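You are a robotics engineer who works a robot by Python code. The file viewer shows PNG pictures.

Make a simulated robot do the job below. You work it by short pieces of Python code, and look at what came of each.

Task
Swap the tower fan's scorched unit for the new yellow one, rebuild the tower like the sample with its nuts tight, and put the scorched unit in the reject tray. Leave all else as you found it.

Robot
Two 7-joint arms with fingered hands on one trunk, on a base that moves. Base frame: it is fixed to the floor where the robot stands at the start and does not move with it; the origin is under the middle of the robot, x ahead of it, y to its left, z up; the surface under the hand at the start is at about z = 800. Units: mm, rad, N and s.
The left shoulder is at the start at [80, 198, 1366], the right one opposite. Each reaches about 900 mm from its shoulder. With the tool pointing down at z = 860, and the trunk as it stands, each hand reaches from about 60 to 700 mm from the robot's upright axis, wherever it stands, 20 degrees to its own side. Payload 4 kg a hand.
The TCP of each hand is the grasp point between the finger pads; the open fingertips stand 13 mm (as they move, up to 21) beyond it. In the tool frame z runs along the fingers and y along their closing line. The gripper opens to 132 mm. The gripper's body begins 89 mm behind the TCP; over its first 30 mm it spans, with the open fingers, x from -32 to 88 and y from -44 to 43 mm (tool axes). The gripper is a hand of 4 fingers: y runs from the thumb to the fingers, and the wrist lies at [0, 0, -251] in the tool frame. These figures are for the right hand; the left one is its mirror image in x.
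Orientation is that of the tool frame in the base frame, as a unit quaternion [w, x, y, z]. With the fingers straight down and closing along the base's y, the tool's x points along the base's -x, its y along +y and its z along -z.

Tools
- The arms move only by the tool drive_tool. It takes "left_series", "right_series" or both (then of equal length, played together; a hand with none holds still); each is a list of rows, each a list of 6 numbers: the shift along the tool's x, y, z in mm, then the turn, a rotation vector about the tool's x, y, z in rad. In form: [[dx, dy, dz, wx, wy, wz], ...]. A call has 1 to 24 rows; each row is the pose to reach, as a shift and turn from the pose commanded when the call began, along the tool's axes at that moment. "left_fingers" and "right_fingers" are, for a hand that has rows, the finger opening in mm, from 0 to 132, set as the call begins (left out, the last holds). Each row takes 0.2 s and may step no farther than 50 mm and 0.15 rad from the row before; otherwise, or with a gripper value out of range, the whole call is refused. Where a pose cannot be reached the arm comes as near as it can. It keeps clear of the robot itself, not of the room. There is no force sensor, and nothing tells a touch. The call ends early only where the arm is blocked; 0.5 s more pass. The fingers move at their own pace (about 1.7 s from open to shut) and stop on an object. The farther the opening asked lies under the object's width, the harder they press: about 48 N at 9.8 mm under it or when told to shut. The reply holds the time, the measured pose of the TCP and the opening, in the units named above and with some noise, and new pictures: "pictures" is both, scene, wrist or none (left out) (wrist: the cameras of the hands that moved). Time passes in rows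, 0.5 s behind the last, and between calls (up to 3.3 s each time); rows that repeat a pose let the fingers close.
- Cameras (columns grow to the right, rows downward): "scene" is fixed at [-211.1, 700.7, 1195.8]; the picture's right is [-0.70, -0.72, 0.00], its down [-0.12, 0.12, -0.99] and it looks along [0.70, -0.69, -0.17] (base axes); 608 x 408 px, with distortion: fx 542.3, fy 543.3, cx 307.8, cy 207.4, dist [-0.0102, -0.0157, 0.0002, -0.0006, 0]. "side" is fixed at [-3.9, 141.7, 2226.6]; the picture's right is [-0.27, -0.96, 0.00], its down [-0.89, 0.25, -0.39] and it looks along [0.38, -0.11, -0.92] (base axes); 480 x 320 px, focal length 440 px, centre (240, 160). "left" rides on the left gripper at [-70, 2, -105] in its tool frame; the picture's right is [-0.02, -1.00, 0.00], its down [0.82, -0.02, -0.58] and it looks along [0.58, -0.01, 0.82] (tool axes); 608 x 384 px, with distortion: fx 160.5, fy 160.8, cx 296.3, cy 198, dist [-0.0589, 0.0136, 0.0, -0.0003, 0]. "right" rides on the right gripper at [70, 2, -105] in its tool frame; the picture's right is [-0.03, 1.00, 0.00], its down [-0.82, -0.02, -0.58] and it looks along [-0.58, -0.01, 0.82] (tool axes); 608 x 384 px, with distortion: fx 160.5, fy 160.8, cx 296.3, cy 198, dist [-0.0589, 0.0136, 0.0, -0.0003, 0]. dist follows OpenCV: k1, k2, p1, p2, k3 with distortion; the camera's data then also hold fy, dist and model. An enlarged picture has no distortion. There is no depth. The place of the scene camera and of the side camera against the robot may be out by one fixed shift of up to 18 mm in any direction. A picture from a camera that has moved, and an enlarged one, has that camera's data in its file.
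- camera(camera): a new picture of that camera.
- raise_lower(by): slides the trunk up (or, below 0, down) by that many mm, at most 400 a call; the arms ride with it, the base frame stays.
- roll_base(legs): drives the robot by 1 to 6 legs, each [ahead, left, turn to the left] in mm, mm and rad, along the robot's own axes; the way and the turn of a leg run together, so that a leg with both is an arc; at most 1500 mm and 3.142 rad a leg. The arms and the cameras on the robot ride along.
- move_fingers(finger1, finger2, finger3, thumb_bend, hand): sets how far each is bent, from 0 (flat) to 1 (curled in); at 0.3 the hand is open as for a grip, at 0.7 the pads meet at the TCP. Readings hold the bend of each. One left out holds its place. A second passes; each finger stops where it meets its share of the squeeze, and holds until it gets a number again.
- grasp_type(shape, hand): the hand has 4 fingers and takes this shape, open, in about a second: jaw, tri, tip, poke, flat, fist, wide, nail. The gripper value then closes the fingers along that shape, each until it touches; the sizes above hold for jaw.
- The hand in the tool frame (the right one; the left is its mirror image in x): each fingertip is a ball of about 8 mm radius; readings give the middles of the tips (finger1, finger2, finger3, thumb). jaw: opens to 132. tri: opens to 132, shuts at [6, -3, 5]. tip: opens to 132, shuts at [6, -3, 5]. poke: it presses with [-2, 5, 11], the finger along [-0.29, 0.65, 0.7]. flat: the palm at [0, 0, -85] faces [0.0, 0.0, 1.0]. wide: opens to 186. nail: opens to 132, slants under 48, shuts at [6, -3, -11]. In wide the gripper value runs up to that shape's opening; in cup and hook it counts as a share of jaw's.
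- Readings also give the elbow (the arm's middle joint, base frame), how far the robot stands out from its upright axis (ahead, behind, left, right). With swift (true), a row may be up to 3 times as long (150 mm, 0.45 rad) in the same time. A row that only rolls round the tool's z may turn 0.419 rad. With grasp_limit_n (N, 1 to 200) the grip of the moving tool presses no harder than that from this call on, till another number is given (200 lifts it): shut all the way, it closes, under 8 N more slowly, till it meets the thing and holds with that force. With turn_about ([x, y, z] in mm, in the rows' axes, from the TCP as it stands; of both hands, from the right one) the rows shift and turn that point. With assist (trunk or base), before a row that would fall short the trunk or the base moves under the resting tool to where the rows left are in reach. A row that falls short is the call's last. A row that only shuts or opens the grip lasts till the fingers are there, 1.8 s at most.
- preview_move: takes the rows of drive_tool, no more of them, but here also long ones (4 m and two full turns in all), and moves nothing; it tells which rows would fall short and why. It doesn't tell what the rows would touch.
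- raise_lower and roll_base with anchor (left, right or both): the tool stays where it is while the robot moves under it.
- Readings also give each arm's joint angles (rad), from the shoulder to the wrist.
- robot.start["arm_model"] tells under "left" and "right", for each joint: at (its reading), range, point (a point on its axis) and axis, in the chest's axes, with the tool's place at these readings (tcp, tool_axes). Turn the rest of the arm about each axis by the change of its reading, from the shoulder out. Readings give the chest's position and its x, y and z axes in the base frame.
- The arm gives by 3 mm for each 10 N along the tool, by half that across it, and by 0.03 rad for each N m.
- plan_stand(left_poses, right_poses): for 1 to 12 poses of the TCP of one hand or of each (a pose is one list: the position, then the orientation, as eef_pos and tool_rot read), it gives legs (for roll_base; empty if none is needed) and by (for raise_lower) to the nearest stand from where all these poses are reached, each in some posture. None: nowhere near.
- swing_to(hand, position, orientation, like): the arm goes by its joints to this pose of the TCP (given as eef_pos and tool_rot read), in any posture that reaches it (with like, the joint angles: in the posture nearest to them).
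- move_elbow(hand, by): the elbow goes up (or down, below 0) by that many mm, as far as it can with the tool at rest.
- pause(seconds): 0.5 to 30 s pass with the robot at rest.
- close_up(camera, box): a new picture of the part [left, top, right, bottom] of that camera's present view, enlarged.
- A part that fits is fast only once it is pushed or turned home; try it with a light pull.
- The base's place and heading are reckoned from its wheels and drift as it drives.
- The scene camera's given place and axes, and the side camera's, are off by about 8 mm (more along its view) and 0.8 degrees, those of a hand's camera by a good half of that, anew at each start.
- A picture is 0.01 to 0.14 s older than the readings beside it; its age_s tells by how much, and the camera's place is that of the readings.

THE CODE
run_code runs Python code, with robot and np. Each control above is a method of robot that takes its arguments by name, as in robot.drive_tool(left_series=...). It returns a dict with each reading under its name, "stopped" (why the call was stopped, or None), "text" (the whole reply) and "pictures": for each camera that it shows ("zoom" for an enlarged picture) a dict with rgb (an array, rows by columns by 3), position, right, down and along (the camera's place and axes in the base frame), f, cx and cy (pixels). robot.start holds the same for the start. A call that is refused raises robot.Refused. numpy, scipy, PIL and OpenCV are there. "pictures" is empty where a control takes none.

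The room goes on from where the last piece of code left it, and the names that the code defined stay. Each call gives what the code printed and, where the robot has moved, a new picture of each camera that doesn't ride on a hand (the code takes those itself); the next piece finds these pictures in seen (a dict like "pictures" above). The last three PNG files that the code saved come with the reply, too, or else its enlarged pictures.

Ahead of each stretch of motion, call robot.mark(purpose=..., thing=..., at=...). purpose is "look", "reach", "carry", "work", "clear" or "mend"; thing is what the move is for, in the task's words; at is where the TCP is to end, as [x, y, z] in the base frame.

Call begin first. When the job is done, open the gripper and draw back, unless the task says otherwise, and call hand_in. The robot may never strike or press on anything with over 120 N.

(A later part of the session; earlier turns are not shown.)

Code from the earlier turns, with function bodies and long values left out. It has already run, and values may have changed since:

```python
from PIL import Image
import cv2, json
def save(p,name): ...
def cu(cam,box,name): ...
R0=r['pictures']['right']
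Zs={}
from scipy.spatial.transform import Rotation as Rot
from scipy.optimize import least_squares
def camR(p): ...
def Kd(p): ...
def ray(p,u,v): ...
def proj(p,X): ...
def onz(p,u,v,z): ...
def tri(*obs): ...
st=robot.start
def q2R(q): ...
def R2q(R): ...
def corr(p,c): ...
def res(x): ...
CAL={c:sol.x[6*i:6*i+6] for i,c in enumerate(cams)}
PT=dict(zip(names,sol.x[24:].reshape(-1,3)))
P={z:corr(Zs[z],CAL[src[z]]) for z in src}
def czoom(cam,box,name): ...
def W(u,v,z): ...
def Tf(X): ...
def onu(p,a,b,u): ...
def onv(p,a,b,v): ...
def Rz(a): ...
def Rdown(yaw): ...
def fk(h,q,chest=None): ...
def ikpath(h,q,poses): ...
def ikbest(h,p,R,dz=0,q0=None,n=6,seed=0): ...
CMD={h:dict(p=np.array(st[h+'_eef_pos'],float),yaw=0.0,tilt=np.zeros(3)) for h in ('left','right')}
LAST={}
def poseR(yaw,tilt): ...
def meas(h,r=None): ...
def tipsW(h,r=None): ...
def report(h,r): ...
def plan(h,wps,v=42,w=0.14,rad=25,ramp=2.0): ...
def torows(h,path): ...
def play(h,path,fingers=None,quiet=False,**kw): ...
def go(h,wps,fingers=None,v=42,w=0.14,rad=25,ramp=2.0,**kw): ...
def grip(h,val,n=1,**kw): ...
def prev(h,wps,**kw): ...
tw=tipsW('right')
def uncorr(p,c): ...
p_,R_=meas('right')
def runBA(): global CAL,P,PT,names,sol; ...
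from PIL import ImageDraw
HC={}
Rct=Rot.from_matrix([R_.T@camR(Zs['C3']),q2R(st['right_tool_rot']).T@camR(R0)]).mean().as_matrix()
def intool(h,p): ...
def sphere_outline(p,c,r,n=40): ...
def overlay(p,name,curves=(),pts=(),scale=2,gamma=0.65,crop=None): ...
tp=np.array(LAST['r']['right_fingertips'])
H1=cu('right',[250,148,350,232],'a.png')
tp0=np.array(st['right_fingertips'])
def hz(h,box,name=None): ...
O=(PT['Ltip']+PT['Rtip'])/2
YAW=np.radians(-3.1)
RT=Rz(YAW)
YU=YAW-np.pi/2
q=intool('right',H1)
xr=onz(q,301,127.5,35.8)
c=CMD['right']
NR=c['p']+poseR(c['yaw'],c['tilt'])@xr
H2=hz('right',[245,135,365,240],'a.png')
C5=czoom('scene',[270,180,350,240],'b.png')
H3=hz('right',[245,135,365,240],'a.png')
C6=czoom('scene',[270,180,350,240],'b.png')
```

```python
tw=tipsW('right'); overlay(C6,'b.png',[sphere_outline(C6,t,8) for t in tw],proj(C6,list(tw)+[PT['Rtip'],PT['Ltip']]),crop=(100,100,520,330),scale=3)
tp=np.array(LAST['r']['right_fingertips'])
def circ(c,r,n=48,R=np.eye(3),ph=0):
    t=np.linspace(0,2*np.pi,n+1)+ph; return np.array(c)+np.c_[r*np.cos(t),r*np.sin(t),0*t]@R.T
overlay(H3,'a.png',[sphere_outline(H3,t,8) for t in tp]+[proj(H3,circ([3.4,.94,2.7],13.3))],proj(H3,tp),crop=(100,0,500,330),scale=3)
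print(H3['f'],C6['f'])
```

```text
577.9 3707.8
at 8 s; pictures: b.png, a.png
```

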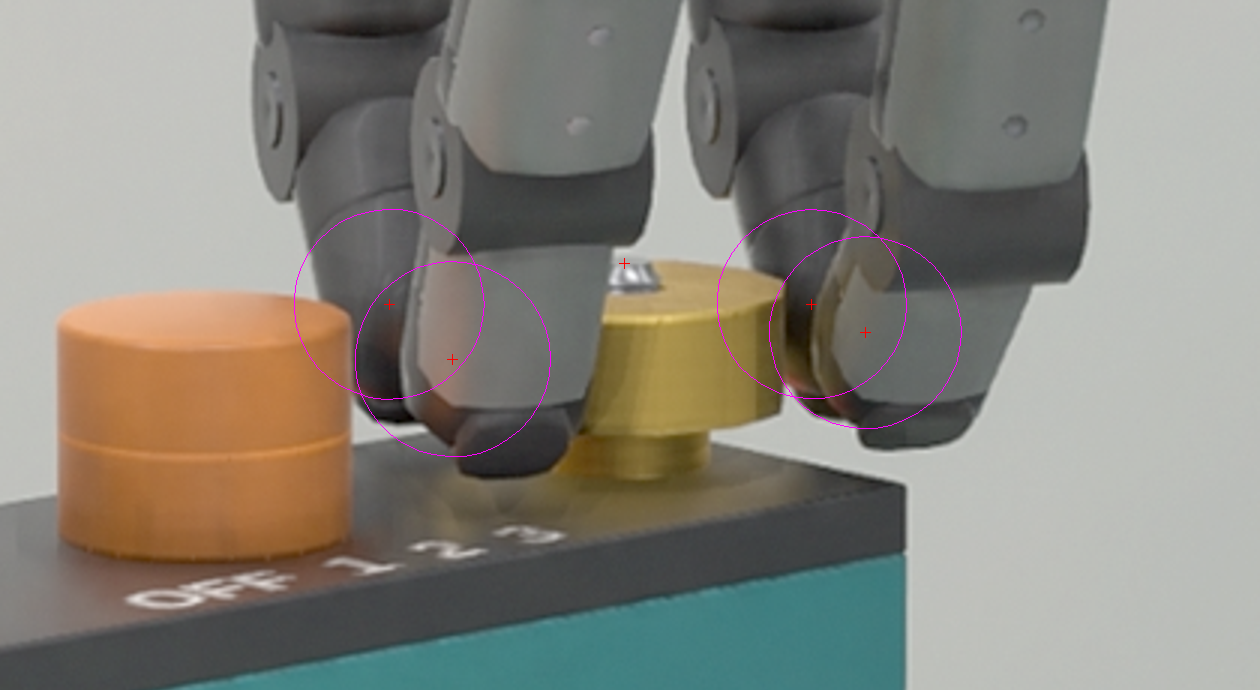

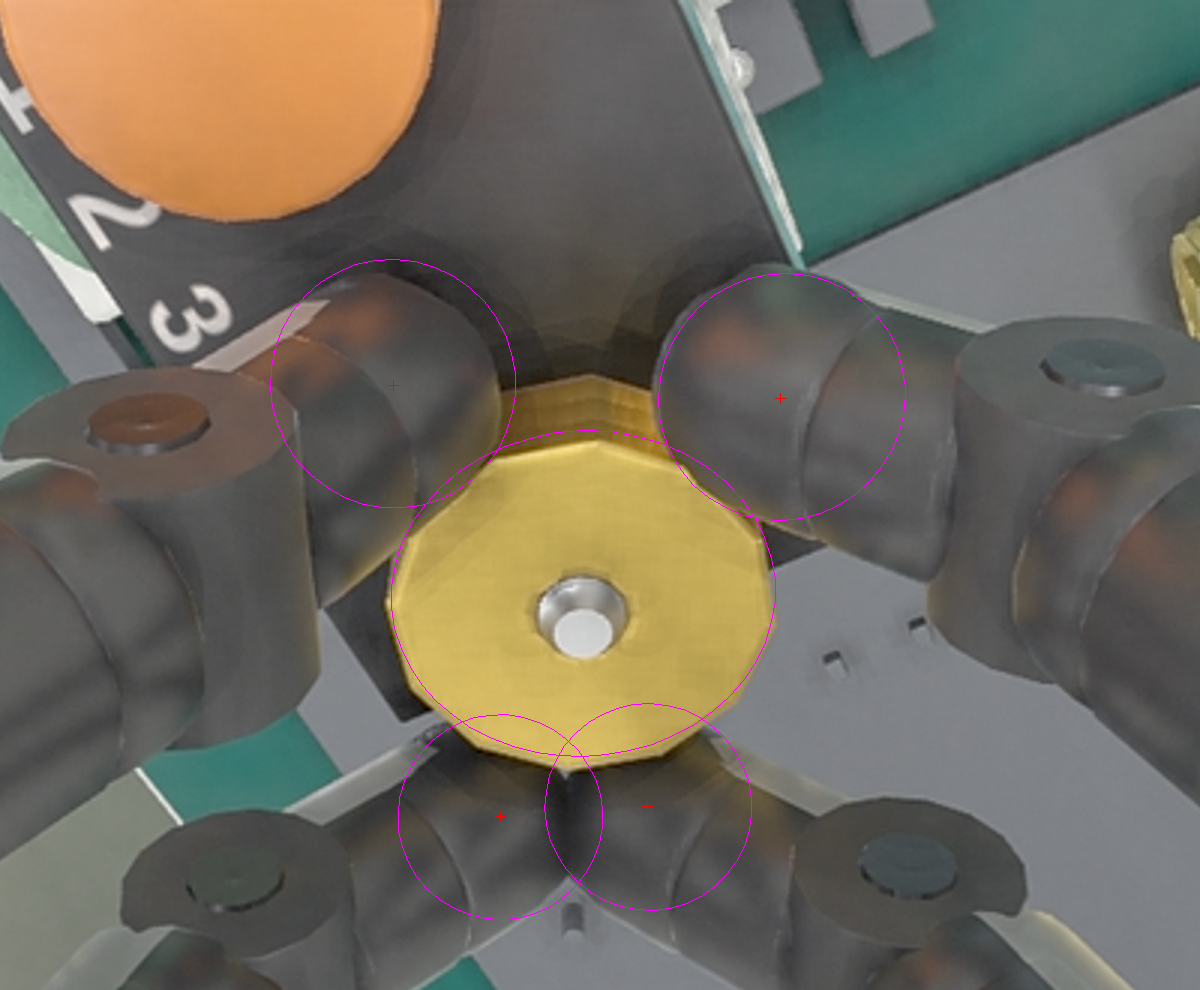

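```python
c=CMD['right']; NR=c['p']+poseR(c['yaw'],c['tilt'])@np.array([2.2,0.8,0]); print(NR)
r=go('right',[(NR,YU-0.25),(NR+[0,0,.2],YU+0.55)],w=0.14,ramp=1.5)
H4=hz('right',[245,135,365,240],'a.png'); C7=czoom('scene',[270,180,350,240],'b.png')
```

```text
[ 440.26   42.93 1026.5 ]
right t=10.0 stop=None pos [ 438.7   42.2 1026.7] T[  -2.42  -46.08 1026.7 ] err [-1.56 -0.73  0.  ] roterr(mrad) [-2.41  3.77 -0.11] yaw -1.07 grip 0.0 q [-0.59 -0.1   0.98  1.1   2.05  2.64  2.14] chest z 1432.3
   tips [[17.9, 5.8, 4.7], [-17.8, 2.2, 4.0], [-17.7, -4.3, 4.7], [18.8, 1.5, 2.2]] bend [0.71, 0.73, 0.72, 0.73]
at 10 s; pictures: scene, side, a.png, b.png
```

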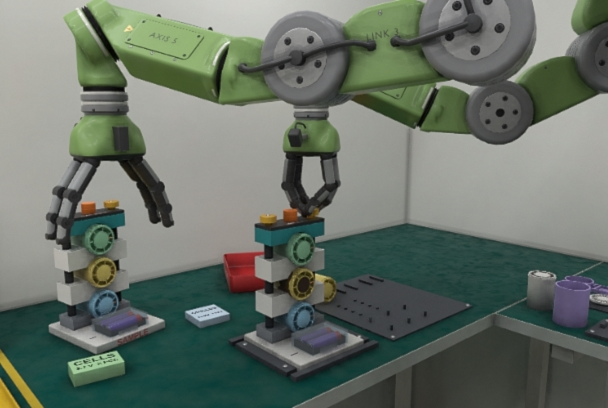

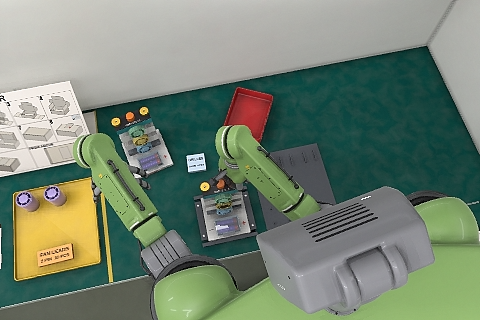

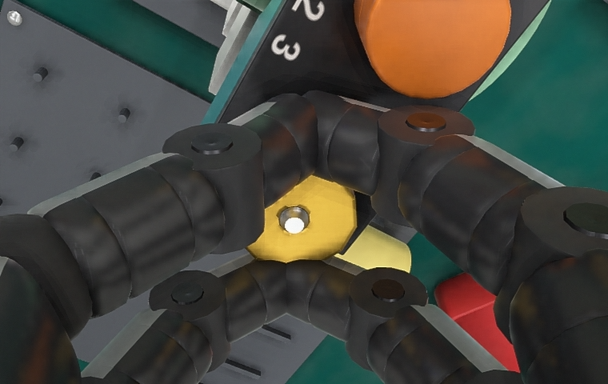

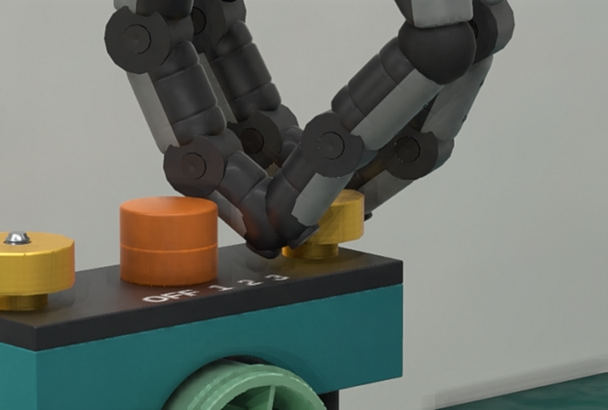

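```python
def strip(ims,box,name,scale=5,gamma=0.7):
    out=[Image.fromarray((255*(p['rgb']/255.)**gamma).astype(np.uint8)).crop(box).resize(((box[2]-box[0])*scale,(box[3]-box[1])*scale),Image.BICUBIC) for p in ims]
    im=Image.new('RGB',(sum(o.width for o in out),out[0].height)); x=0
    for o in out: im.paste(o,(x,0)); x+=o.width
    im.save(name)
strip([C5,C6,C7],(290,175,380,270),'a.png')
strip([H2,H3,H4],(215,120,375,275),'b.png',scale=3)
print(C5['cx'],C7['cx'],C5['cy'],C7['cy'])
```

```text
288.8 288.8 187.1 187.1
at 10 s; pictures: a.png, b.png
```

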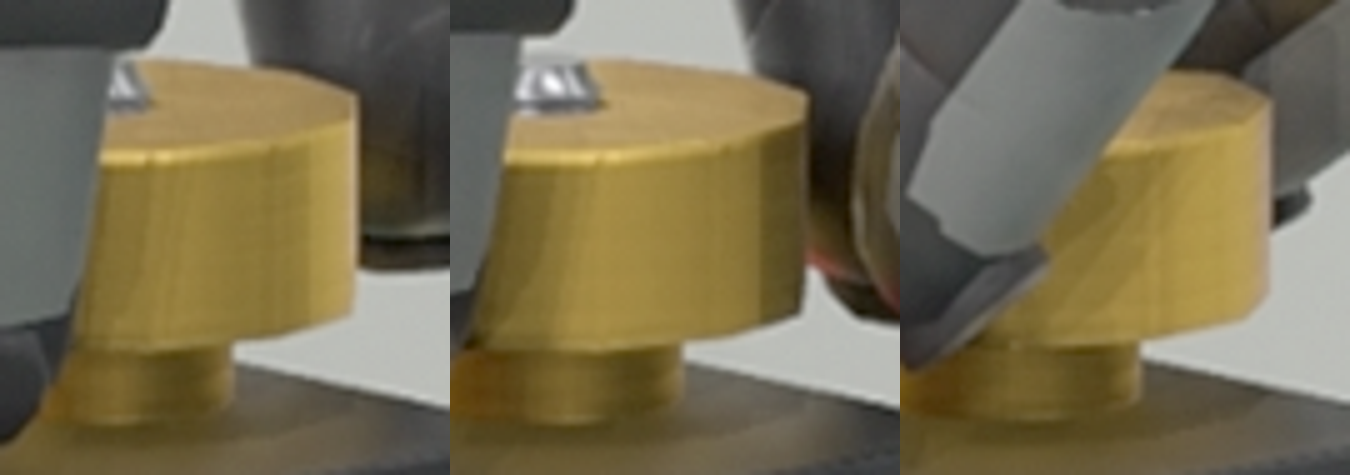

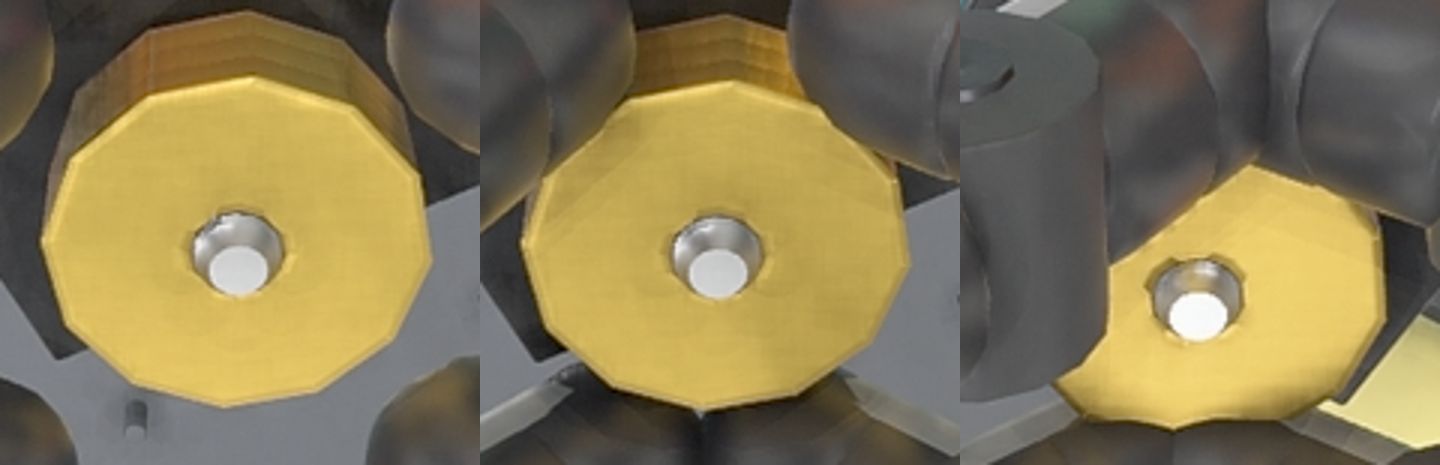

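```python
print('rod in tool',onz(H4,294,225,0.2))
YM=YU+np.pi
def tcp_for(pt,off,yaw): return np.array(pt,float)-Rdown(yaw)@np.array(off,float)
NRw=np.array([439.6,42.3,1026.5]); offR=[-18,0,0]; A=0.96
robot.mark(purpose='reach',thing='right nut',at=list(tcp_for(NRw,offR,YM-A)))
c=CMD['right']; y0=c['yaw']
r=go('right',[(c['p']+Rdown(y0)@np.array([-1,0,-17]),y0),(tcp_for(NRw+[0,0,21],[-9,0,0],y0+.8),y0+.8),(tcp_for(NRw+[0,0,18],offR,YM-A),YM-A),(tcp_for(NRw+[0,0,0.3],offR,YM-A),YM-A)],fingers=36,v=14,rad=6,ramp=1.5)
H5=hz('right',[235,150,375,275],'a.png'); C8=czoom('scene',[270,180,350,240],'b.png')
```

```text
rod in tool [-0.95  0.87  0.2 ]
right t=13.2 stop=None pos [ 423.3   33.7 1028.5] T[ -17.33  -55.4  1028.5 ] err [-1.02  0.91  1.7 ] roterr(mrad) [1.37 2.47 4.58] yaw 0.56 grip 34.7 q [-0.59 -0.34  1.4   0.81  2.25  2.38  0.7 ] chest z 1432.2
   tips [[18.1, 25.4, 6.3], [-18.1, 26.1, 4.9], [-18.1, -25.5, 5.1], [18.0, -26.0, 6.1]] bend [0.59, 0.59, 0.59, 0.6]
at 13 s; pictures: scene, side, a.png, b.png
```

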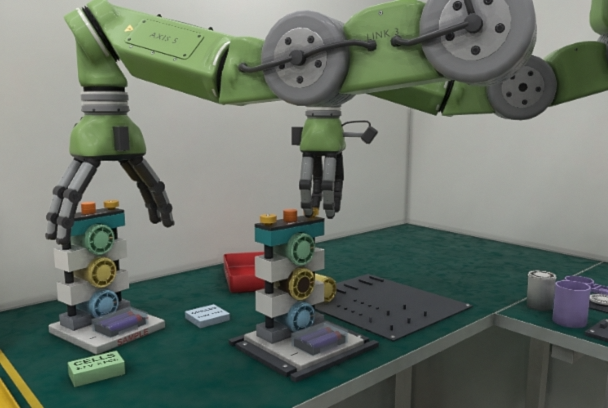

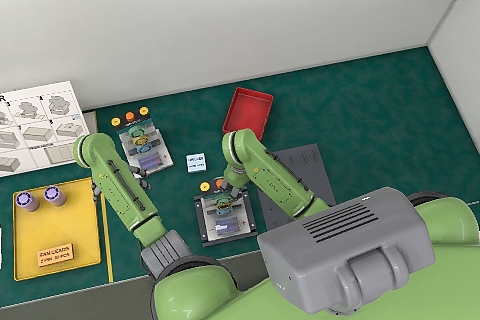

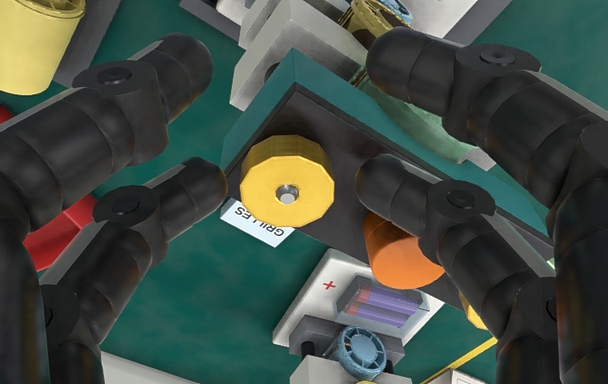

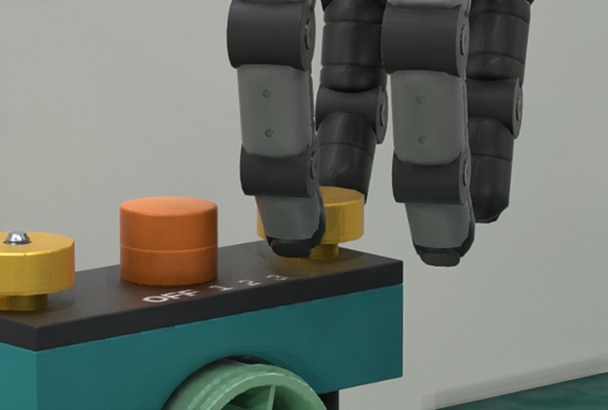

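```python
def locate(h,obs,z0=None,sz=1.0,srot=0.004,verbose=True):
    # obs: (picture in tool frame, tower point, u, v); gives the TCP in the tower frame
    c=CMD[h]; Rm=RT.T@poseR(c['yaw'],c['tilt']); t0=Tf(c['p'])
    def f(x):
        R=Rot.from_rotvec(x[3:]).as_matrix()@Rm; r=[]
        for p,X,u,v in obs: r+=list(proj(p,R.T@(np.array(X,float)-x[:3]))[0]-[u,v])
        return np.r_[np.array(r)/1.0,(x[2]-(t0[2] if z0 is None else z0))/sz,x[3:]/srot]
    s=least_squares(f,np.r_[t0,0,0,0],x_scale=[1,1,1,.005,.005,.005])
    if verbose: print('TCP in tower',s.x[:3],'minus cmd',s.x[:3]-t0,'rot mrad',s.x[3:]*1000,'res',s.fun[:-4].round(1))
    return s.x[:3],Rot.from_rotvec(s.x[3:]).as_matrix()@Rm
for n in ['FL','BL','FR','Ltip','Rtip','knob']: print(n,Tf(PT[n]))
ZR=1026.55; ZC=1009.1
t,R=locate('right',[(H5,(0,-45.9,ZR),287,197),(H5,(-22,-57.4,ZC),297,91)],sz=1.5)
print('rod in tool',R.T@(np.array([0,-45.9,ZR])-t))
def boxedges(u0,u1,v0,v1,z0,z1):
    cs=np.array([[u0,v0],[u1,v0],[u1,v1],[u0,v1],[u0,v0]],float)
    return [np.c_[cs,[z0]*5],np.c_[cs,[z1]*5]]+[np.array([[*c,z0],[*c,z1]]) for c in cs[:4]]
cur=boxedges(-22,22,-57.4,57.4,980,ZC)+[circ([0,-45.9,1024.5],13.3),circ([0,0,1027.5],12),circ([0,-45.9,ZR],1.6)]
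overlay(H5,'a.png',[proj(H5,(k-t)@R) for k in cur]+[sphere_outline(H5,t_,8) for t_ in LAST['r']['right_fingertips']],crop=(150,30,520,320),scale=3)
```

```text
FL [ -21.91   57.61 1008.87]
BL [  21.54   57.53 1009.2 ]
FR [ -23.27  -56.78 1009.52]
Ltip [  -0.05   45.88 1026.52]
Rtip [   0.05  -45.88 1026.57]
knob [  -0.35    0.31 1027.53]
TCP in tower [ -18.56  -57.29 1029.17] minus cmd [-2.29 -1.03  2.37] rot mrad [-0.11 -0.28  0.35] res [ 0.2  1.2 -0.2 -1. ]
rod in tool [-21.74  -1.33   2.62]
at 13 s; pictures: a.png
```

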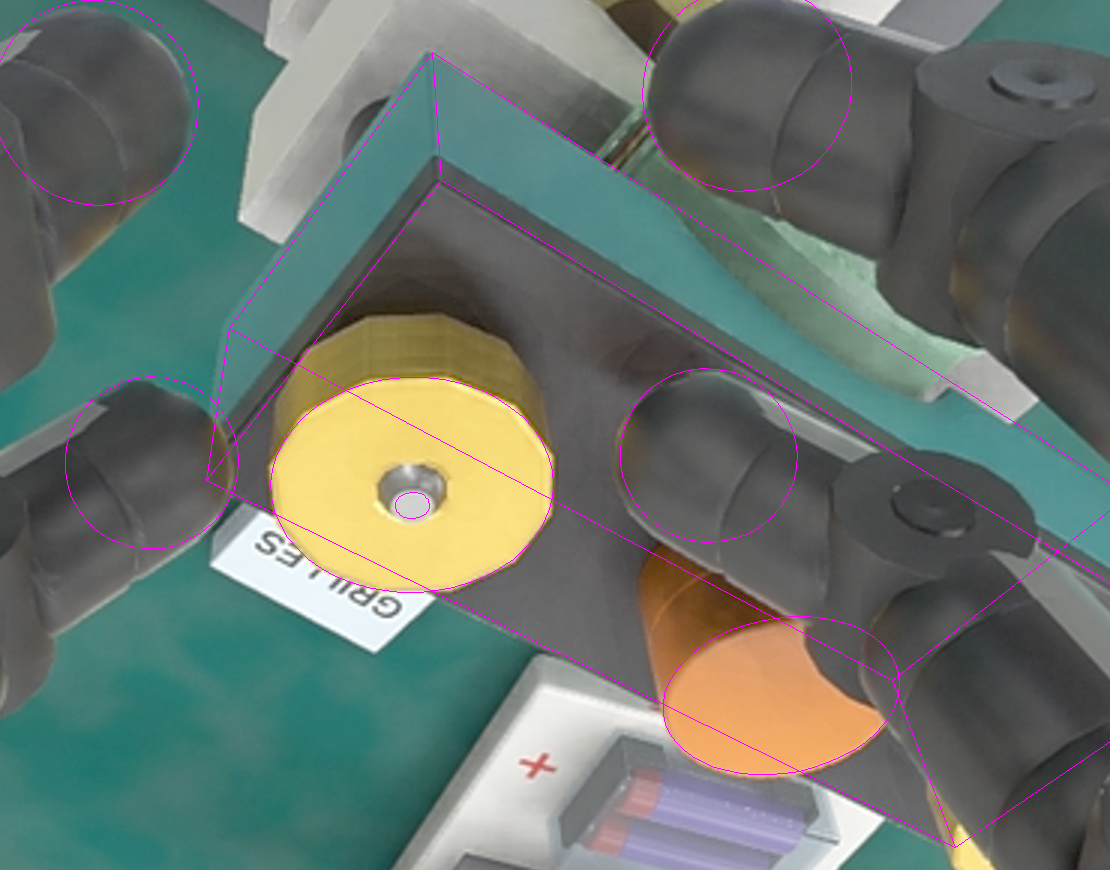

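```python
def tipsfrom(h,t,R): return np.array([W(*(t+R@np.array(x))) for x in LAST['r'][h+'_fingertips']])
tw=tipsfrom('right',t,R)
overlay(C8,'a.png',[sphere_outline(C8,x,8) for x in tw],proj(C8,list(tw)+[W(0,-45.9,ZR)]),crop=(200,120,560,300),scale=3)
```

```text
at 13 s; pictures: a.png
```

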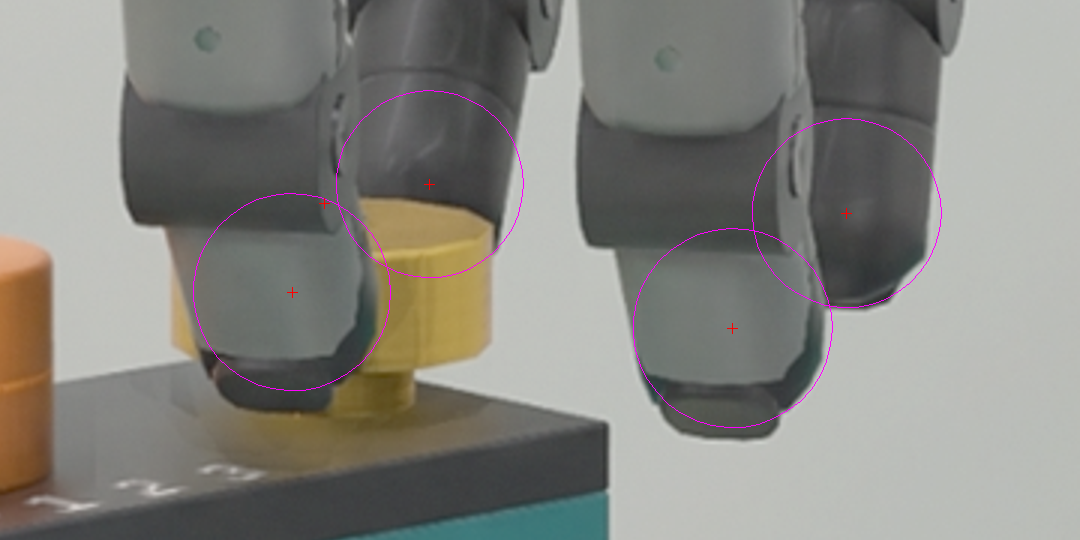

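```python
def stroke(h,off,dyaw,shift=(0,0,0),dz=0.,fingers=None,lead=2,step=0.3,quiet=False,**kw):
    # turn about the point off (tool frame); shift (tool axes) is made in the lead rows, dz (up) along the turn
    c=CMD[h]; R0_=Rdown(c['yaw']); sh=np.array(shift,float)
    n=int(np.ceil(abs(dyaw)/step))+1; tt=np.arange(n)+.5; vel=np.minimum(1,np.minimum(tt,n-tt)/1.0); s=np.cumsum(vel)/vel.sum()
    rows=[[*sh,0,0,0]]*lead+[[*(sh+[0,0,-dz*k]),0,0,-dyaw*k] for k in s]
    rows=[[float(a) for a in x] for x in rows]
    a={h+'_series':rows,'turn_about':[float(x) for x in off]}
    if fingers is not None: a[h+'_fingers']=float(fingers)
    try: r=robot.drive_tool(**a,**kw)
    except robot.Refused as e:
        print('refused:',e); r=robot.drive_tool(**a,swift=True,**kw)
    LAST['r']=r
    piv=c['p']+R0_@(np.array(off,float)+sh)+[0,0,dz]; y=c['yaw']+dyaw
    CMD[h]=dict(p=piv-Rdown(y)@np.array(off,float),yaw=y,tilt=np.zeros(3))
    if r['stopped'] or 'short' in r['text'] or 'block' in r['text']:
        print('!!',r['text']); report(h,r); raise RuntimeError('stopped')
    if not quiet: report(h,r)
    return r
robot.mark(purpose='work',thing='right nut',at=list(tcp_for(NRw,offR,YM+A)))
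r=stroke('right',offR,2*A,shift=(-2.6,-1.1,1.8),dz=0.7,fingers=16,lead=3,grasp_limit_n=40)
H6=hz('right',[235,150,375,275],'a.png'); C9=czoom('scene',[270,180,350,240],'b.png')
strip([C5,C8,C9],(250,175,380,270),'c.png',scale=3)
```

```text
refused: row 5 steps farther than a row can; nothing moved
right t=15.9 stop=None pos [ 454.3   31.3 1027.1] T[  13.75  -56.12 1027.1 ] err [-2.25 -0.33  1.4 ] roterr(mrad) [-1.24  2.54  3.06] yaw 2.48 grip 15.6 q [-0.55 -0.24  1.52  0.5   2.35  2.23 -1.15] chest z 1428.0
   tips [[17.6, 15.7, 5.3], [-18.8, 18.2, 6.2], [-17.7, -19.4, 6.3], [17.9, -15.8, 5.7]] bend [0.65, 0.63, 0.63, 0.66]
at 16 s; pictures: scene, side, a.png, b.png, c.png
```

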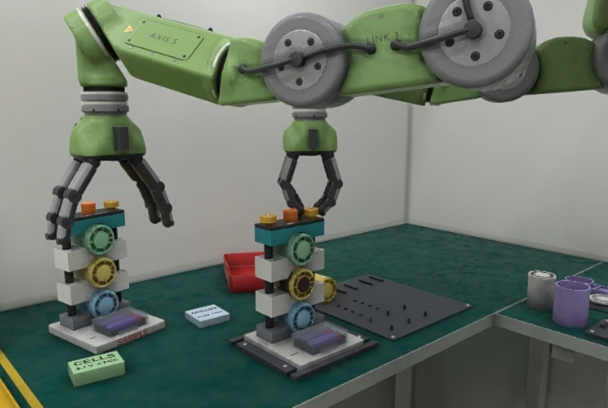

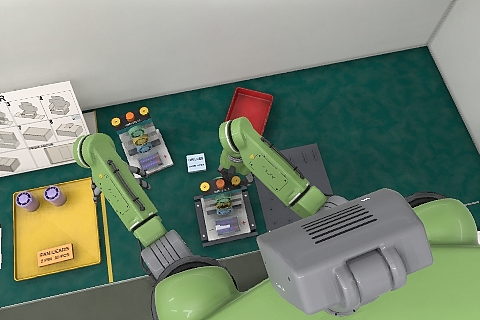

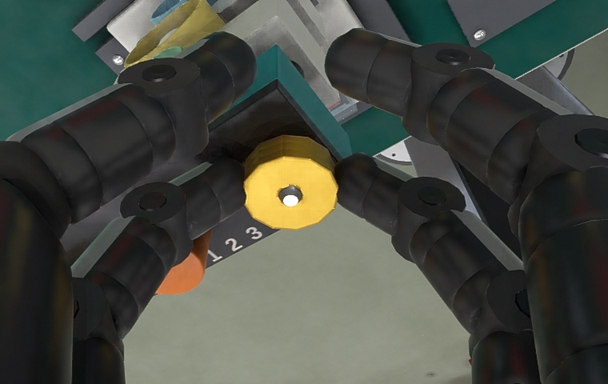

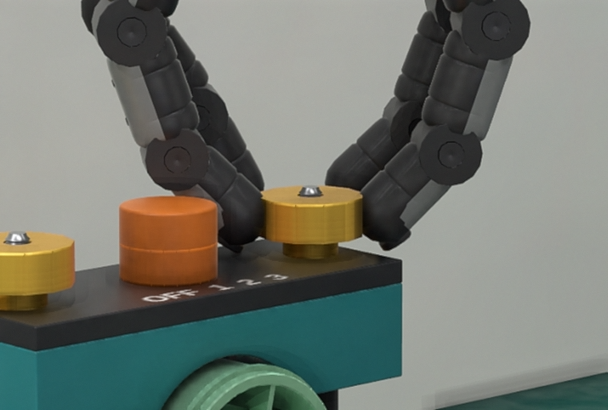

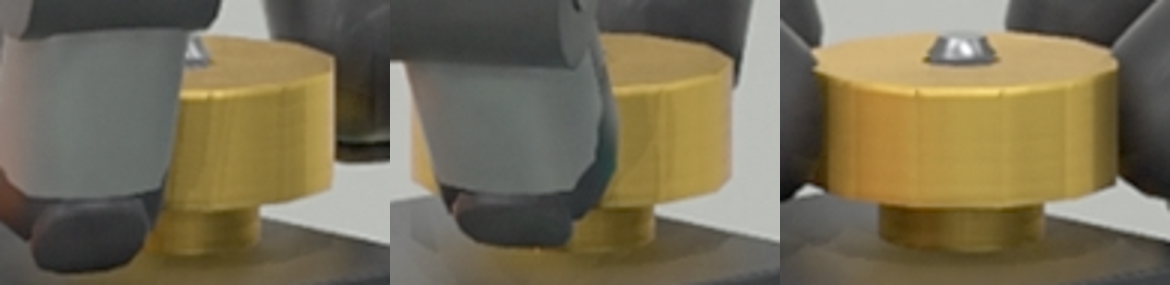

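```python
def shift_between(a,b,box,m=8):
    ga=cv2.cvtColor(a['rgb'],cv2.COLOR_RGB2LAB).astype(np.float32); gb=cv2.cvtColor(b['rgb'],cv2.COLOR_RGB2LAB).astype(np.float32)
    k=6; x0,y0,x1,y1=box
    T_=cv2.resize(ga[y0:y1,x0:x1],None,fx=k,fy=k,interpolation=cv2.INTER_CUBIC); I=cv2.resize(gb[max(y0-m,0):y1+m,max(x0-m,0):x1+m],None,fx=k,fy=k,interpolation=cv2.INTER_CUBIC)
    rr=cv2.matchTemplate(I,T_,cv2.TM_CCOEFF_NORMED); _,mx,_,loc=cv2.minMaxLoc(rr)
    return np.array([loc[0]/k-min(m,x0),loc[1]/k-min(m,y0)]).round(2),round(mx,2)
for n,b in [('Lrod',(2,226,32,250)),('knob',(112,192,150,230)),('capcorner',(390,252,412,296)),('nut low right',(335,225,368,252)),('capFL',(20,325,60,365))]:
    print(n,[shift_between(C5,x,b) for x in (C6,C7,C8,C9)])
strip([C6,C9],(255,175,375,270),'a.png',scale=5)
strip([H5,H6],(230,125,350,240),'b.png',scale=5)
```

```text
Lrod [(array([0., 0.]), 1.0), (array([ 0.5 , -0.83]), 0.99), (array([ 0.67, -0.67]), 0.99), (array([ 0.67, -0.83]), 0.99)]
knob [(array([0., 0.]), 1.0), (array([ 0.83, -0.83]), 1.0), (array([ 0.83, -0.67]), 1.0), (array([ 0.17, -1.17]), 0.97)]
capcorner [(array([ 0.17, -0.33]), 0.89), (array([ 1.  , -0.83]), 0.9), (array([ 1.  , -0.67]), 0.89), (array([ 0.17, -1.67]), 0.89)]
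nut low right [(array([0.  , 0.17]), 0.75), (array([ 1.33, -0.83]), 0.78), (array([ 1.33, -0.67]), 0.79), (array([ 0.  , -0.67]), 0.55)]
capFL [(array([0., 0.]), 1.0), (array([ 0.33, -0.83]), 1.0), (array([ 0.33, -0.83]), 1.0), (array([ 0.5 , -0.83]), 1.0)]
at 16 s; pictures: a.png, b.png
```

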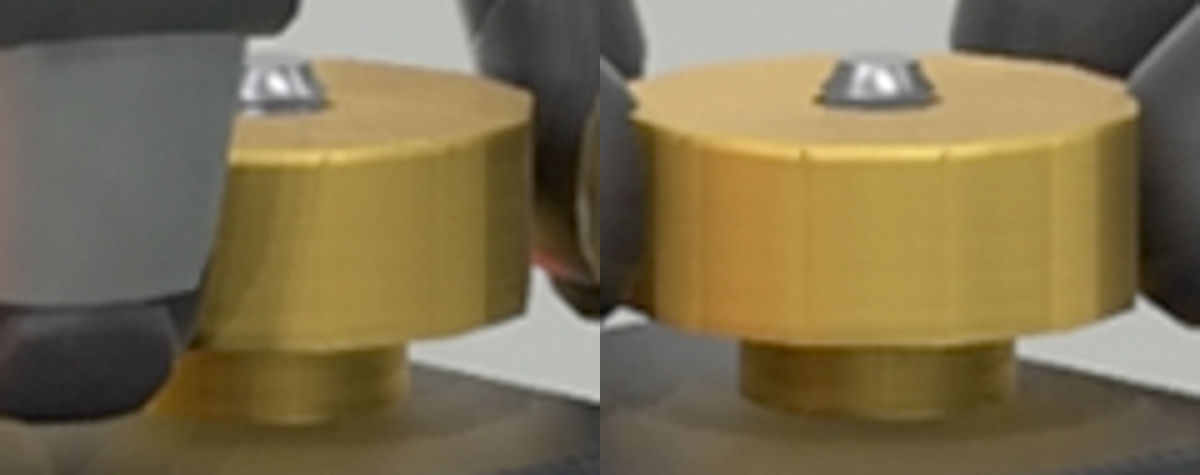

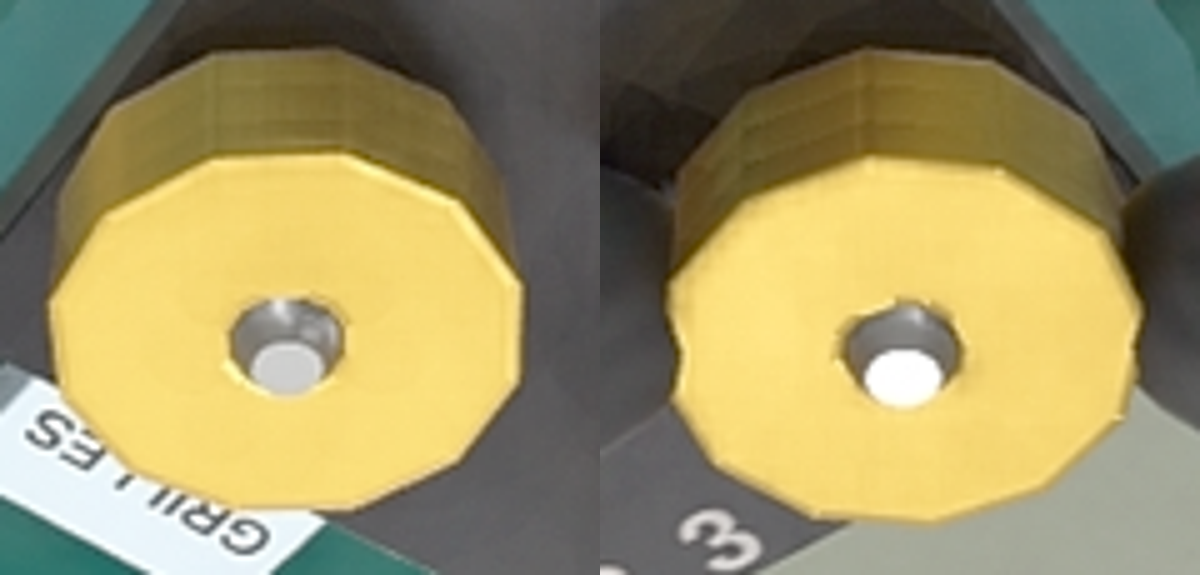

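```python
def topview(p,cen,yaw,half=15,n=300,enh=True):
    # picture of the plane z=cen[2] (tool frame), laid out in the tower's axes (u up, v left)
    g=np.linspace(half,-half,n); U,V=np.meshgrid(g,g,indexing='ij')
    R=RT.T@Rdown(yaw); X=np.c_[U.ravel(),V.ravel(),0*U.ravel()]@R+np.array(cen)
    uv=proj(p,X).astype(np.float32); im=cv2.remap(p['rgb'],uv[:,0].reshape(n,n),uv[:,1].reshape(n,n),cv2.INTER_CUBIC)
    if enh:
        gr=im.astype(np.float32).mean(2); hp=cv2.GaussianBlur(gr,(0,0),1.0)-cv2.GaussianBlur(gr,(0,0),12)
        return np.vstack([im,np.repeat(np.clip(128+hp*14,0,255).astype(np.uint8)[...,None],3,2)])
    return im
H7=hz('right',[275,190,330,240])
H1t=intool('right',H1)
ims=[topview(H1t,onz(H1t,301.5,119.5,38.2),YU),topview(H2,onz(H2,294,203.5,2.7),YU-.45),topview(H5,onz(H5,287,192,4.7),YM-A),topview(H6,onz(H6,290.5,193.5,3.5),YM+A)]
Image.fromarray(np.hstack(ims)).save('a.png'); save(H7,'b.png')
```

```text
at 16 s; pictures: a.png, b.png
```

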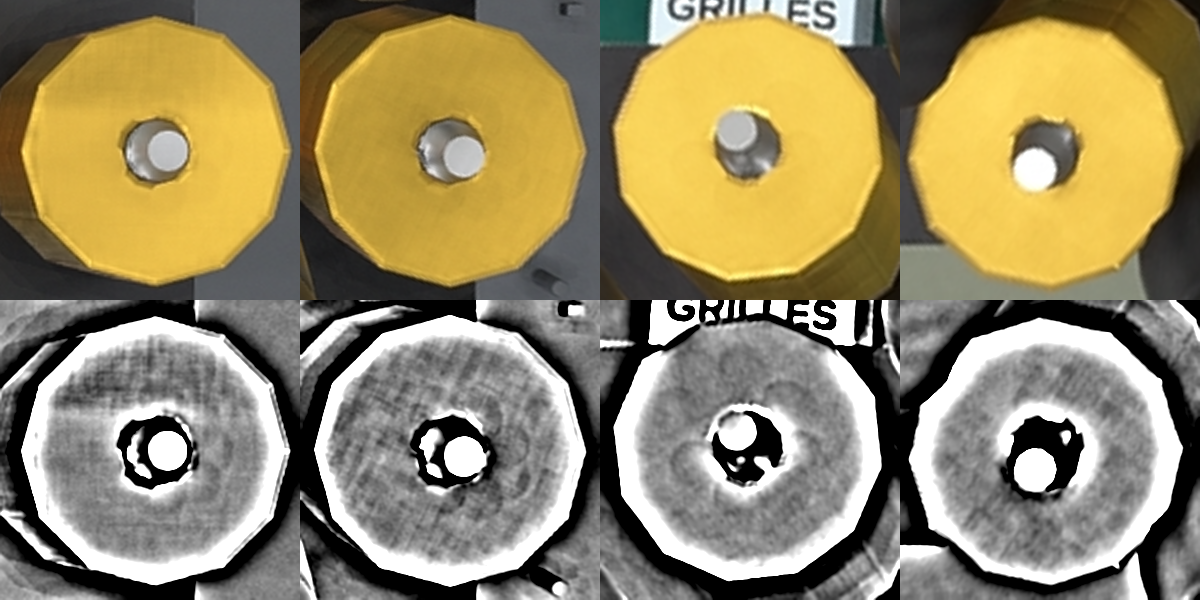

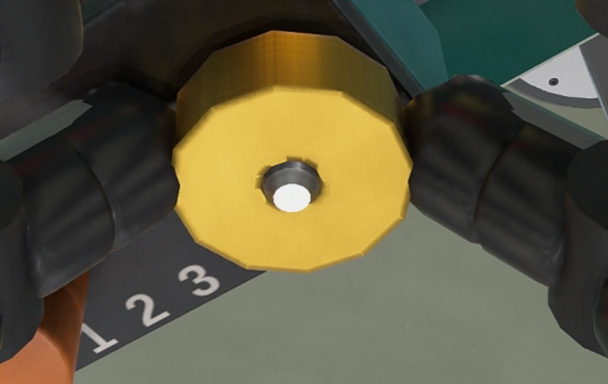

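```python
N1=czoom('scene',[62,194,132,234],'a.png')
N2=czoom('side',[105,103,165,143],'b.png')
N3=czoom('scene',[252,200,322,240],'c.png')
print(N1['f'],N2['f'],N3['f'])
```

```text
4685.6 3516.8 4707.5
at 16 s; pictures: a.png, b.png, c.png
```

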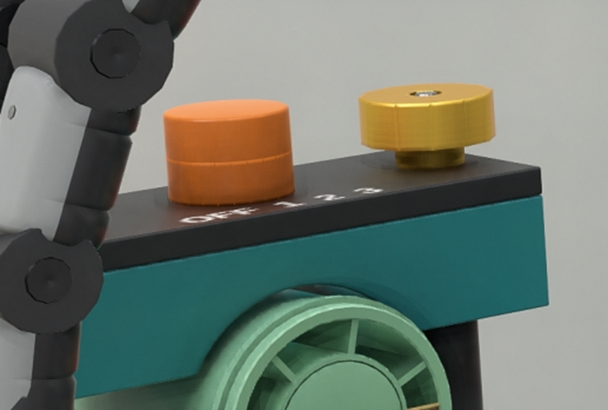

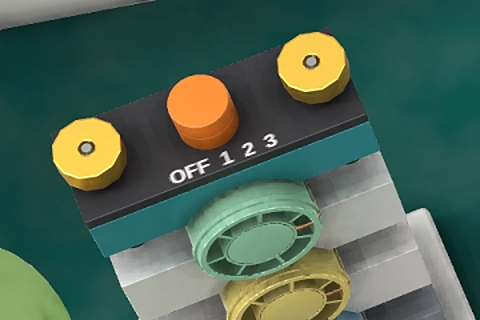

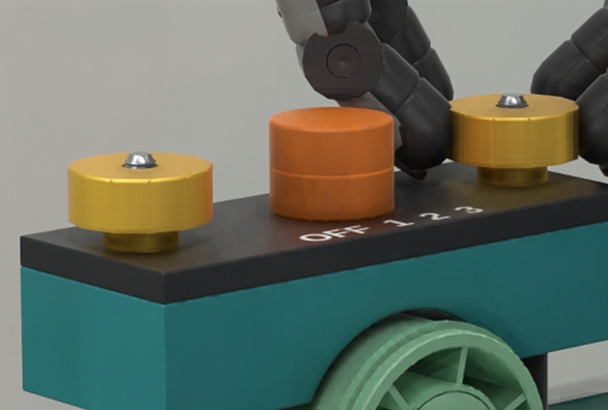

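```python
c=CMD['right']; robot.mark(purpose='work',thing='right nut',at=list(c['p']+[0,0,2.5]))
r=go('right',[(c['p']+[0,0,2.5],None)],v=2)
C10=czoom('scene',[270,180,350,240],'b.png')
for n,b in [('Lrod',(2,226,32,250)),('knob',(112,192,150,230)),('capcorner',(390,252,412,296)),('nut low',(280,232,345,250)),('rod',(298,182,324,194)),('capFL',(20,325,60,365)),('joint',(425,130,480,185))]:
    print(n,shift_between(C9,C10,b,m=14))
strip([C9,C10],(255,165,375,270),'a.png',scale=5)
```

```text
right t=17.0 stop=None pos [ 455.8   30.6 1027.4] T[  15.29  -56.74 1027.4 ] err [-0.75 -1.03 -0.8 ] roterr(mrad) [-1.24  2.54 -3.26] yaw 2.48 grip 15.5 q [-0.55 -0.24  1.52  0.5   2.35  2.23 -1.15] chest z 1427.5
   tips [[17.6, 15.7, 5.3], [-18.8, 18.2, 6.2], [-18.5, -18.0, 5.7], [17.9, -15.8, 5.7]] bend [0.65, 0.63, 0.63, 0.66]
Lrod (array([-0.17,  0.  ]), 1.0)
knob (array([-0.17,  0.  ]), 1.0)
capcorner (array([-0.17,  0.  ]), 1.0)
nut low (array([-0.17, -0.17]), 0.99)
rod (array([-0.17,  0.  ]), 1.0)
capFL (array([0., 0.]), 1.0)
joint (array([-0.83, -4.67]), 0.99)
at 17 s; pictures: scene, side, b.png, a.png
```

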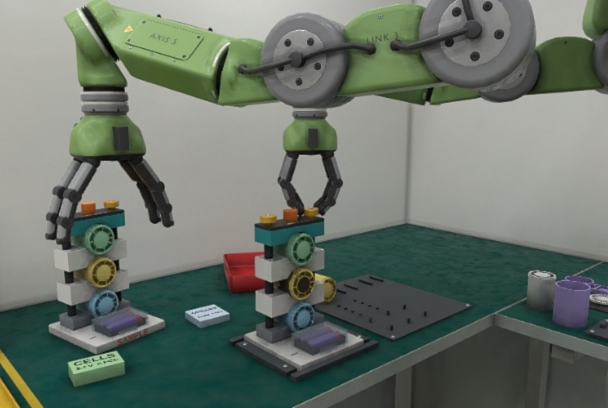

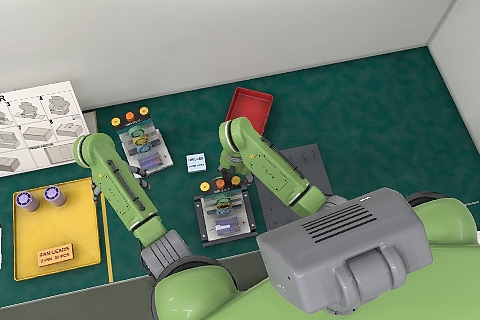

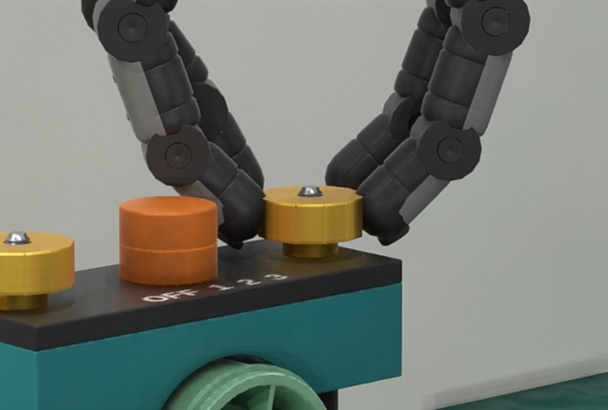

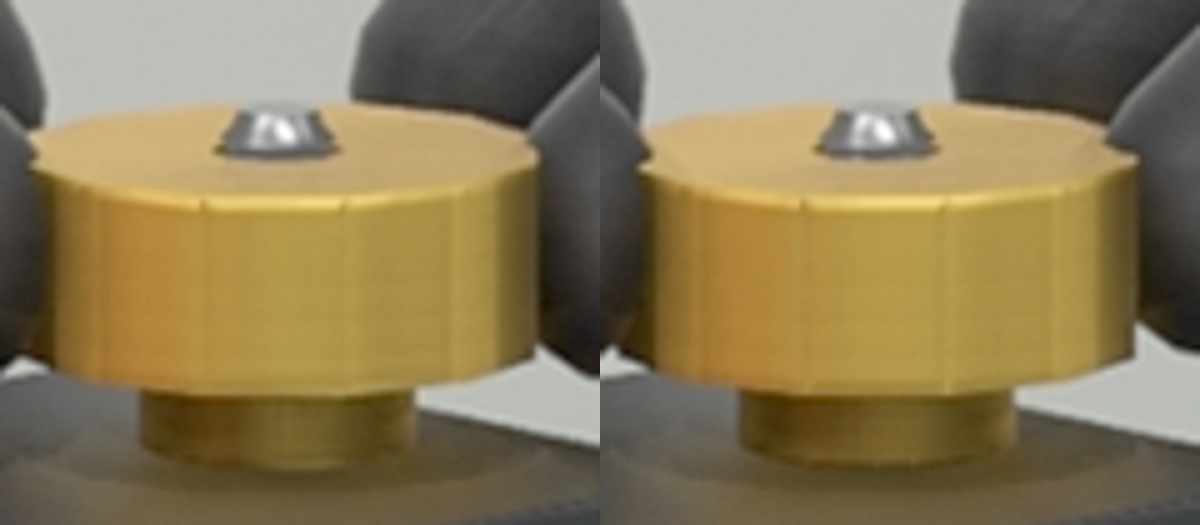

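```python
def ret(h,off,dyaw,dz=0,shift=(0,0,0),fingers=36,**kw): return stroke(h,off,dyaw,shift=shift,dz=dz,fingers=fingers,lead=2,step=0.145,**kw)
def nutphase(p,z,guess,yaw,name=None):
    # fit the 12-gon's top outline in the plane z of the tool frame; phase in the tower frame, mod 30 deg
    return topview(p,onz(p,*guess,z),yaw,enh=False)
robot.mark(purpose='work',thing='right nut',at=list(tcp_for(NRw,offR,YM+A)))
r=stroke('right',offR,-2*A,dz=-2.5,fingers=36,lead=2,step=0.3,swift=True) if False else None
def stroke(h,off,dyaw,shift=(0,0,0),dz=0.,fingers=None,lead=2,step=0.3,quiet=False,**kw):
    c=CMD[h]; R0_=Rdown(c['yaw']); sh=np.array(shift,float)
    n=int(np.ceil(abs(dyaw)/step))+1; tt=np.arange(n)+.5; vel=np.minimum(1,np.minimum(tt,n-tt)/1.0); s=np.cumsum(vel)/vel.sum()
    rows=[[*sh,0,0,0]]*lead+[[*(sh+[0,0,-dz*k]),0,0,-dyaw*k] for k in s]
    a={h+'_series':[[float(a) for a in x] for x in rows],'turn_about':[float(x) for x in off]}
    if fingers is not None: a[h+'_fingers']=float(fingers)
    if step>0.149: a['swift']=True
    r=robot.drive_tool(**a,**kw); LAST['r']=r
    piv=c['p']+R0_@(np.array(off,float)+sh)+[0,0,dz]; y=c['yaw']+dyaw
    CMD[h]=dict(p=piv-Rdown(y)@np.array(off,float),yaw=y,tilt=np.zeros(3))
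    if r['stopped'] or 'short' in r['text'] or 'block' in r['text']:
        print('!!',r['text']); report(h,r); raise RuntimeError('stopped')
    if not quiet: report(h,r)
    return r
r=stroke('right',offR,-2*A,dz=-2.5,fingers=36,lead=2)
G1=hz('right',[265,180,340,250]); y1=CMD['right']['yaw']; save(G1,'a.png')
r=stroke('right',offR,0.30,fingers=16,lead=3,step=0.14)
G2=hz('right',[265,180,340,250]); y2=CMD['right']['yaw']; save(G2,'b.png')
def nutmask(p):
    hsv=cv2.cvtColor(p['rgb'],cv2.COLOR_RGB2HSV); return ((hsv[...,0]>15)&(hsv[...,0]<32)&(hsv[...,1]>110)&(hsv[...,2]>170)).astype(np.uint8)
def nutcen(p):
    m=cv2.morphologyEx(nutmask(p),cv2.MORPH_OPEN,np.ones((5,5),np.uint8)); cs,_=cv2.findContours(m,cv2.RETR_EXTERNAL,cv2.CHAIN_APPROX_NONE); c=max(cs,key=cv2.contourArea); M=cv2.moments(cv2.convexHull(c)); return M['m10']/M['m00'],M['m01']/M['m00']
ims=[topview(G,onz(G,*nutcen(G),3.5),y,half=17,n=400,enh=False) for G,y in ((H7,YM+A),(G1,y1),(G2,y2))]
Image.fromarray(np.hstack(ims)).save('c.png')
```

```text
right t=20.0 stop=None pos [ 425.2   33.5 1025.2] T[ -15.43  -55.5  1025.2 ] err [-1.91  0.27 -0.5 ] roterr(mrad) [ 1.1  -3.85  0.73] yaw 0.56 grip 35.5 q [-0.59 -0.27  1.25  0.95  2.15  2.5   0.61] chest z 1428.4
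   tips [[18.3, 25.8, 4.7], [-18.3, 24.7, 5.5], [-17.8, -25.5, 5.4], [17.8, -26.4, 6.2]] bend [0.59, 0.6, 0.59, 0.59]
right t=22.5 stop=None pos [ 428.6   29.9 1025.7] T[ -11.84  -58.91 1025.7 ] err [-2.    0.76  0.  ] roterr(mrad) [ 0.83 -1.82 -2.77] yaw 0.86 grip 15.7 q [-0.58 -0.29  1.3   0.9   2.18  2.47  0.34] chest z 1428.3
   tips [[17.7, 17.2, 4.3], [-18.2, 18.6, 5.9], [-17.8, -18.2, 5.8], [17.8, -15.9, 6.9]] bend [0.65, 0.63, 0.64, 0.66]
at 22 s; pictures: scene, side, a.png, b.png, c.png
```

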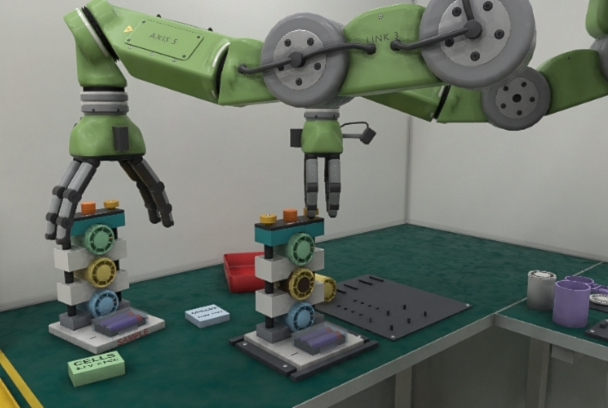

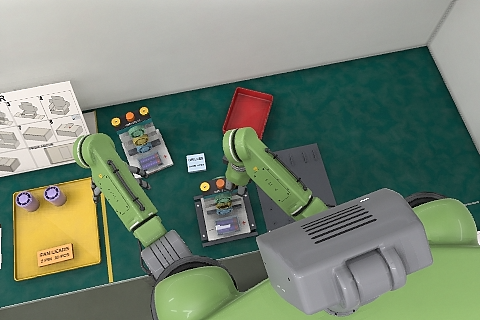

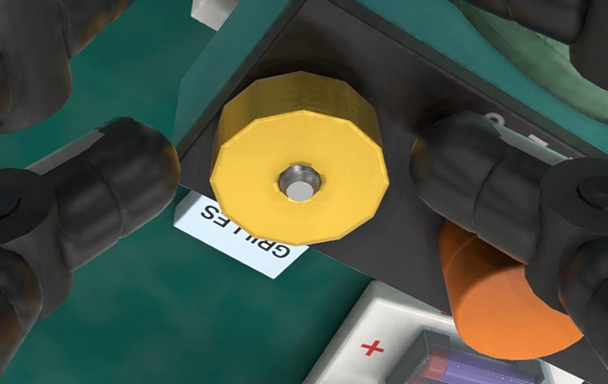

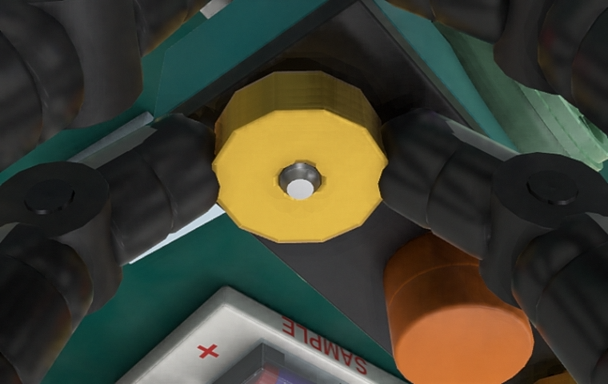

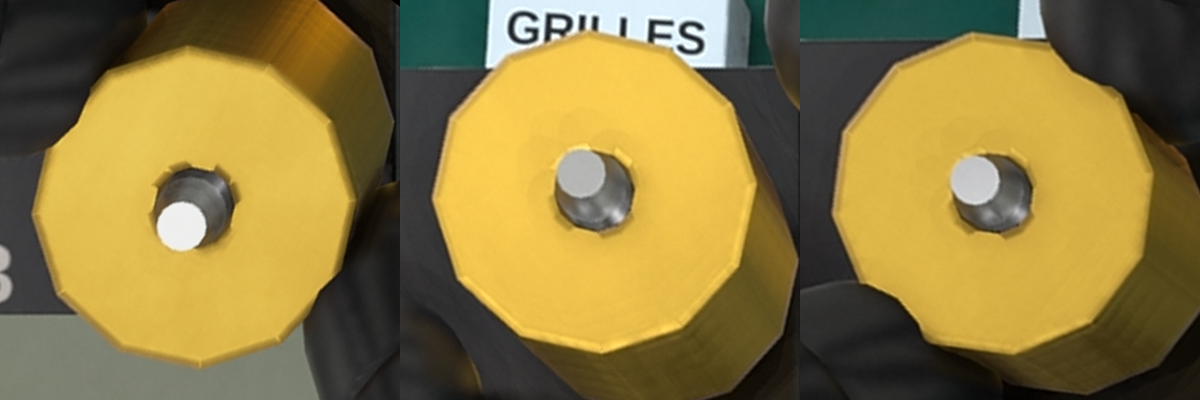

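```python
r=stroke('right',offR,0.35,lead=0,step=0.14)
G3=hz('right',[265,180,340,250]); y3=CMD['right']['yaw']; save(G3,'b.png')
ims=[topview(G,onz(G,*nutcen(G),3.5),y,half=17,n=400,enh=False) for G,y in ((G1,y1),(G2,y2),(G3,y3))]
Image.fromarray(np.hstack(ims)).save('c.png')
```

```text
right t=23.8 stop=None pos [ 436.1   26.2 1026.5] T[  -4.15  -62.2  1026.5 ] err [0.12 0.28 0.8 ] roterr(mrad) [ 4.43  0.62 -1.29] yaw 1.21 grip 15.7 q [-0.56 -0.29  1.35  0.84  2.22  2.42  0.  ] chest z 1428.3
   tips [[17.7, 17.2, 4.3], [-18.2, 18.6, 5.9], [-17.8, -18.2, 5.8], [17.8, -15.9, 6.9]] bend [0.65, 0.63, 0.64, 0.66]
at 24 s; pictures: scene, side, b.png, c.png
```

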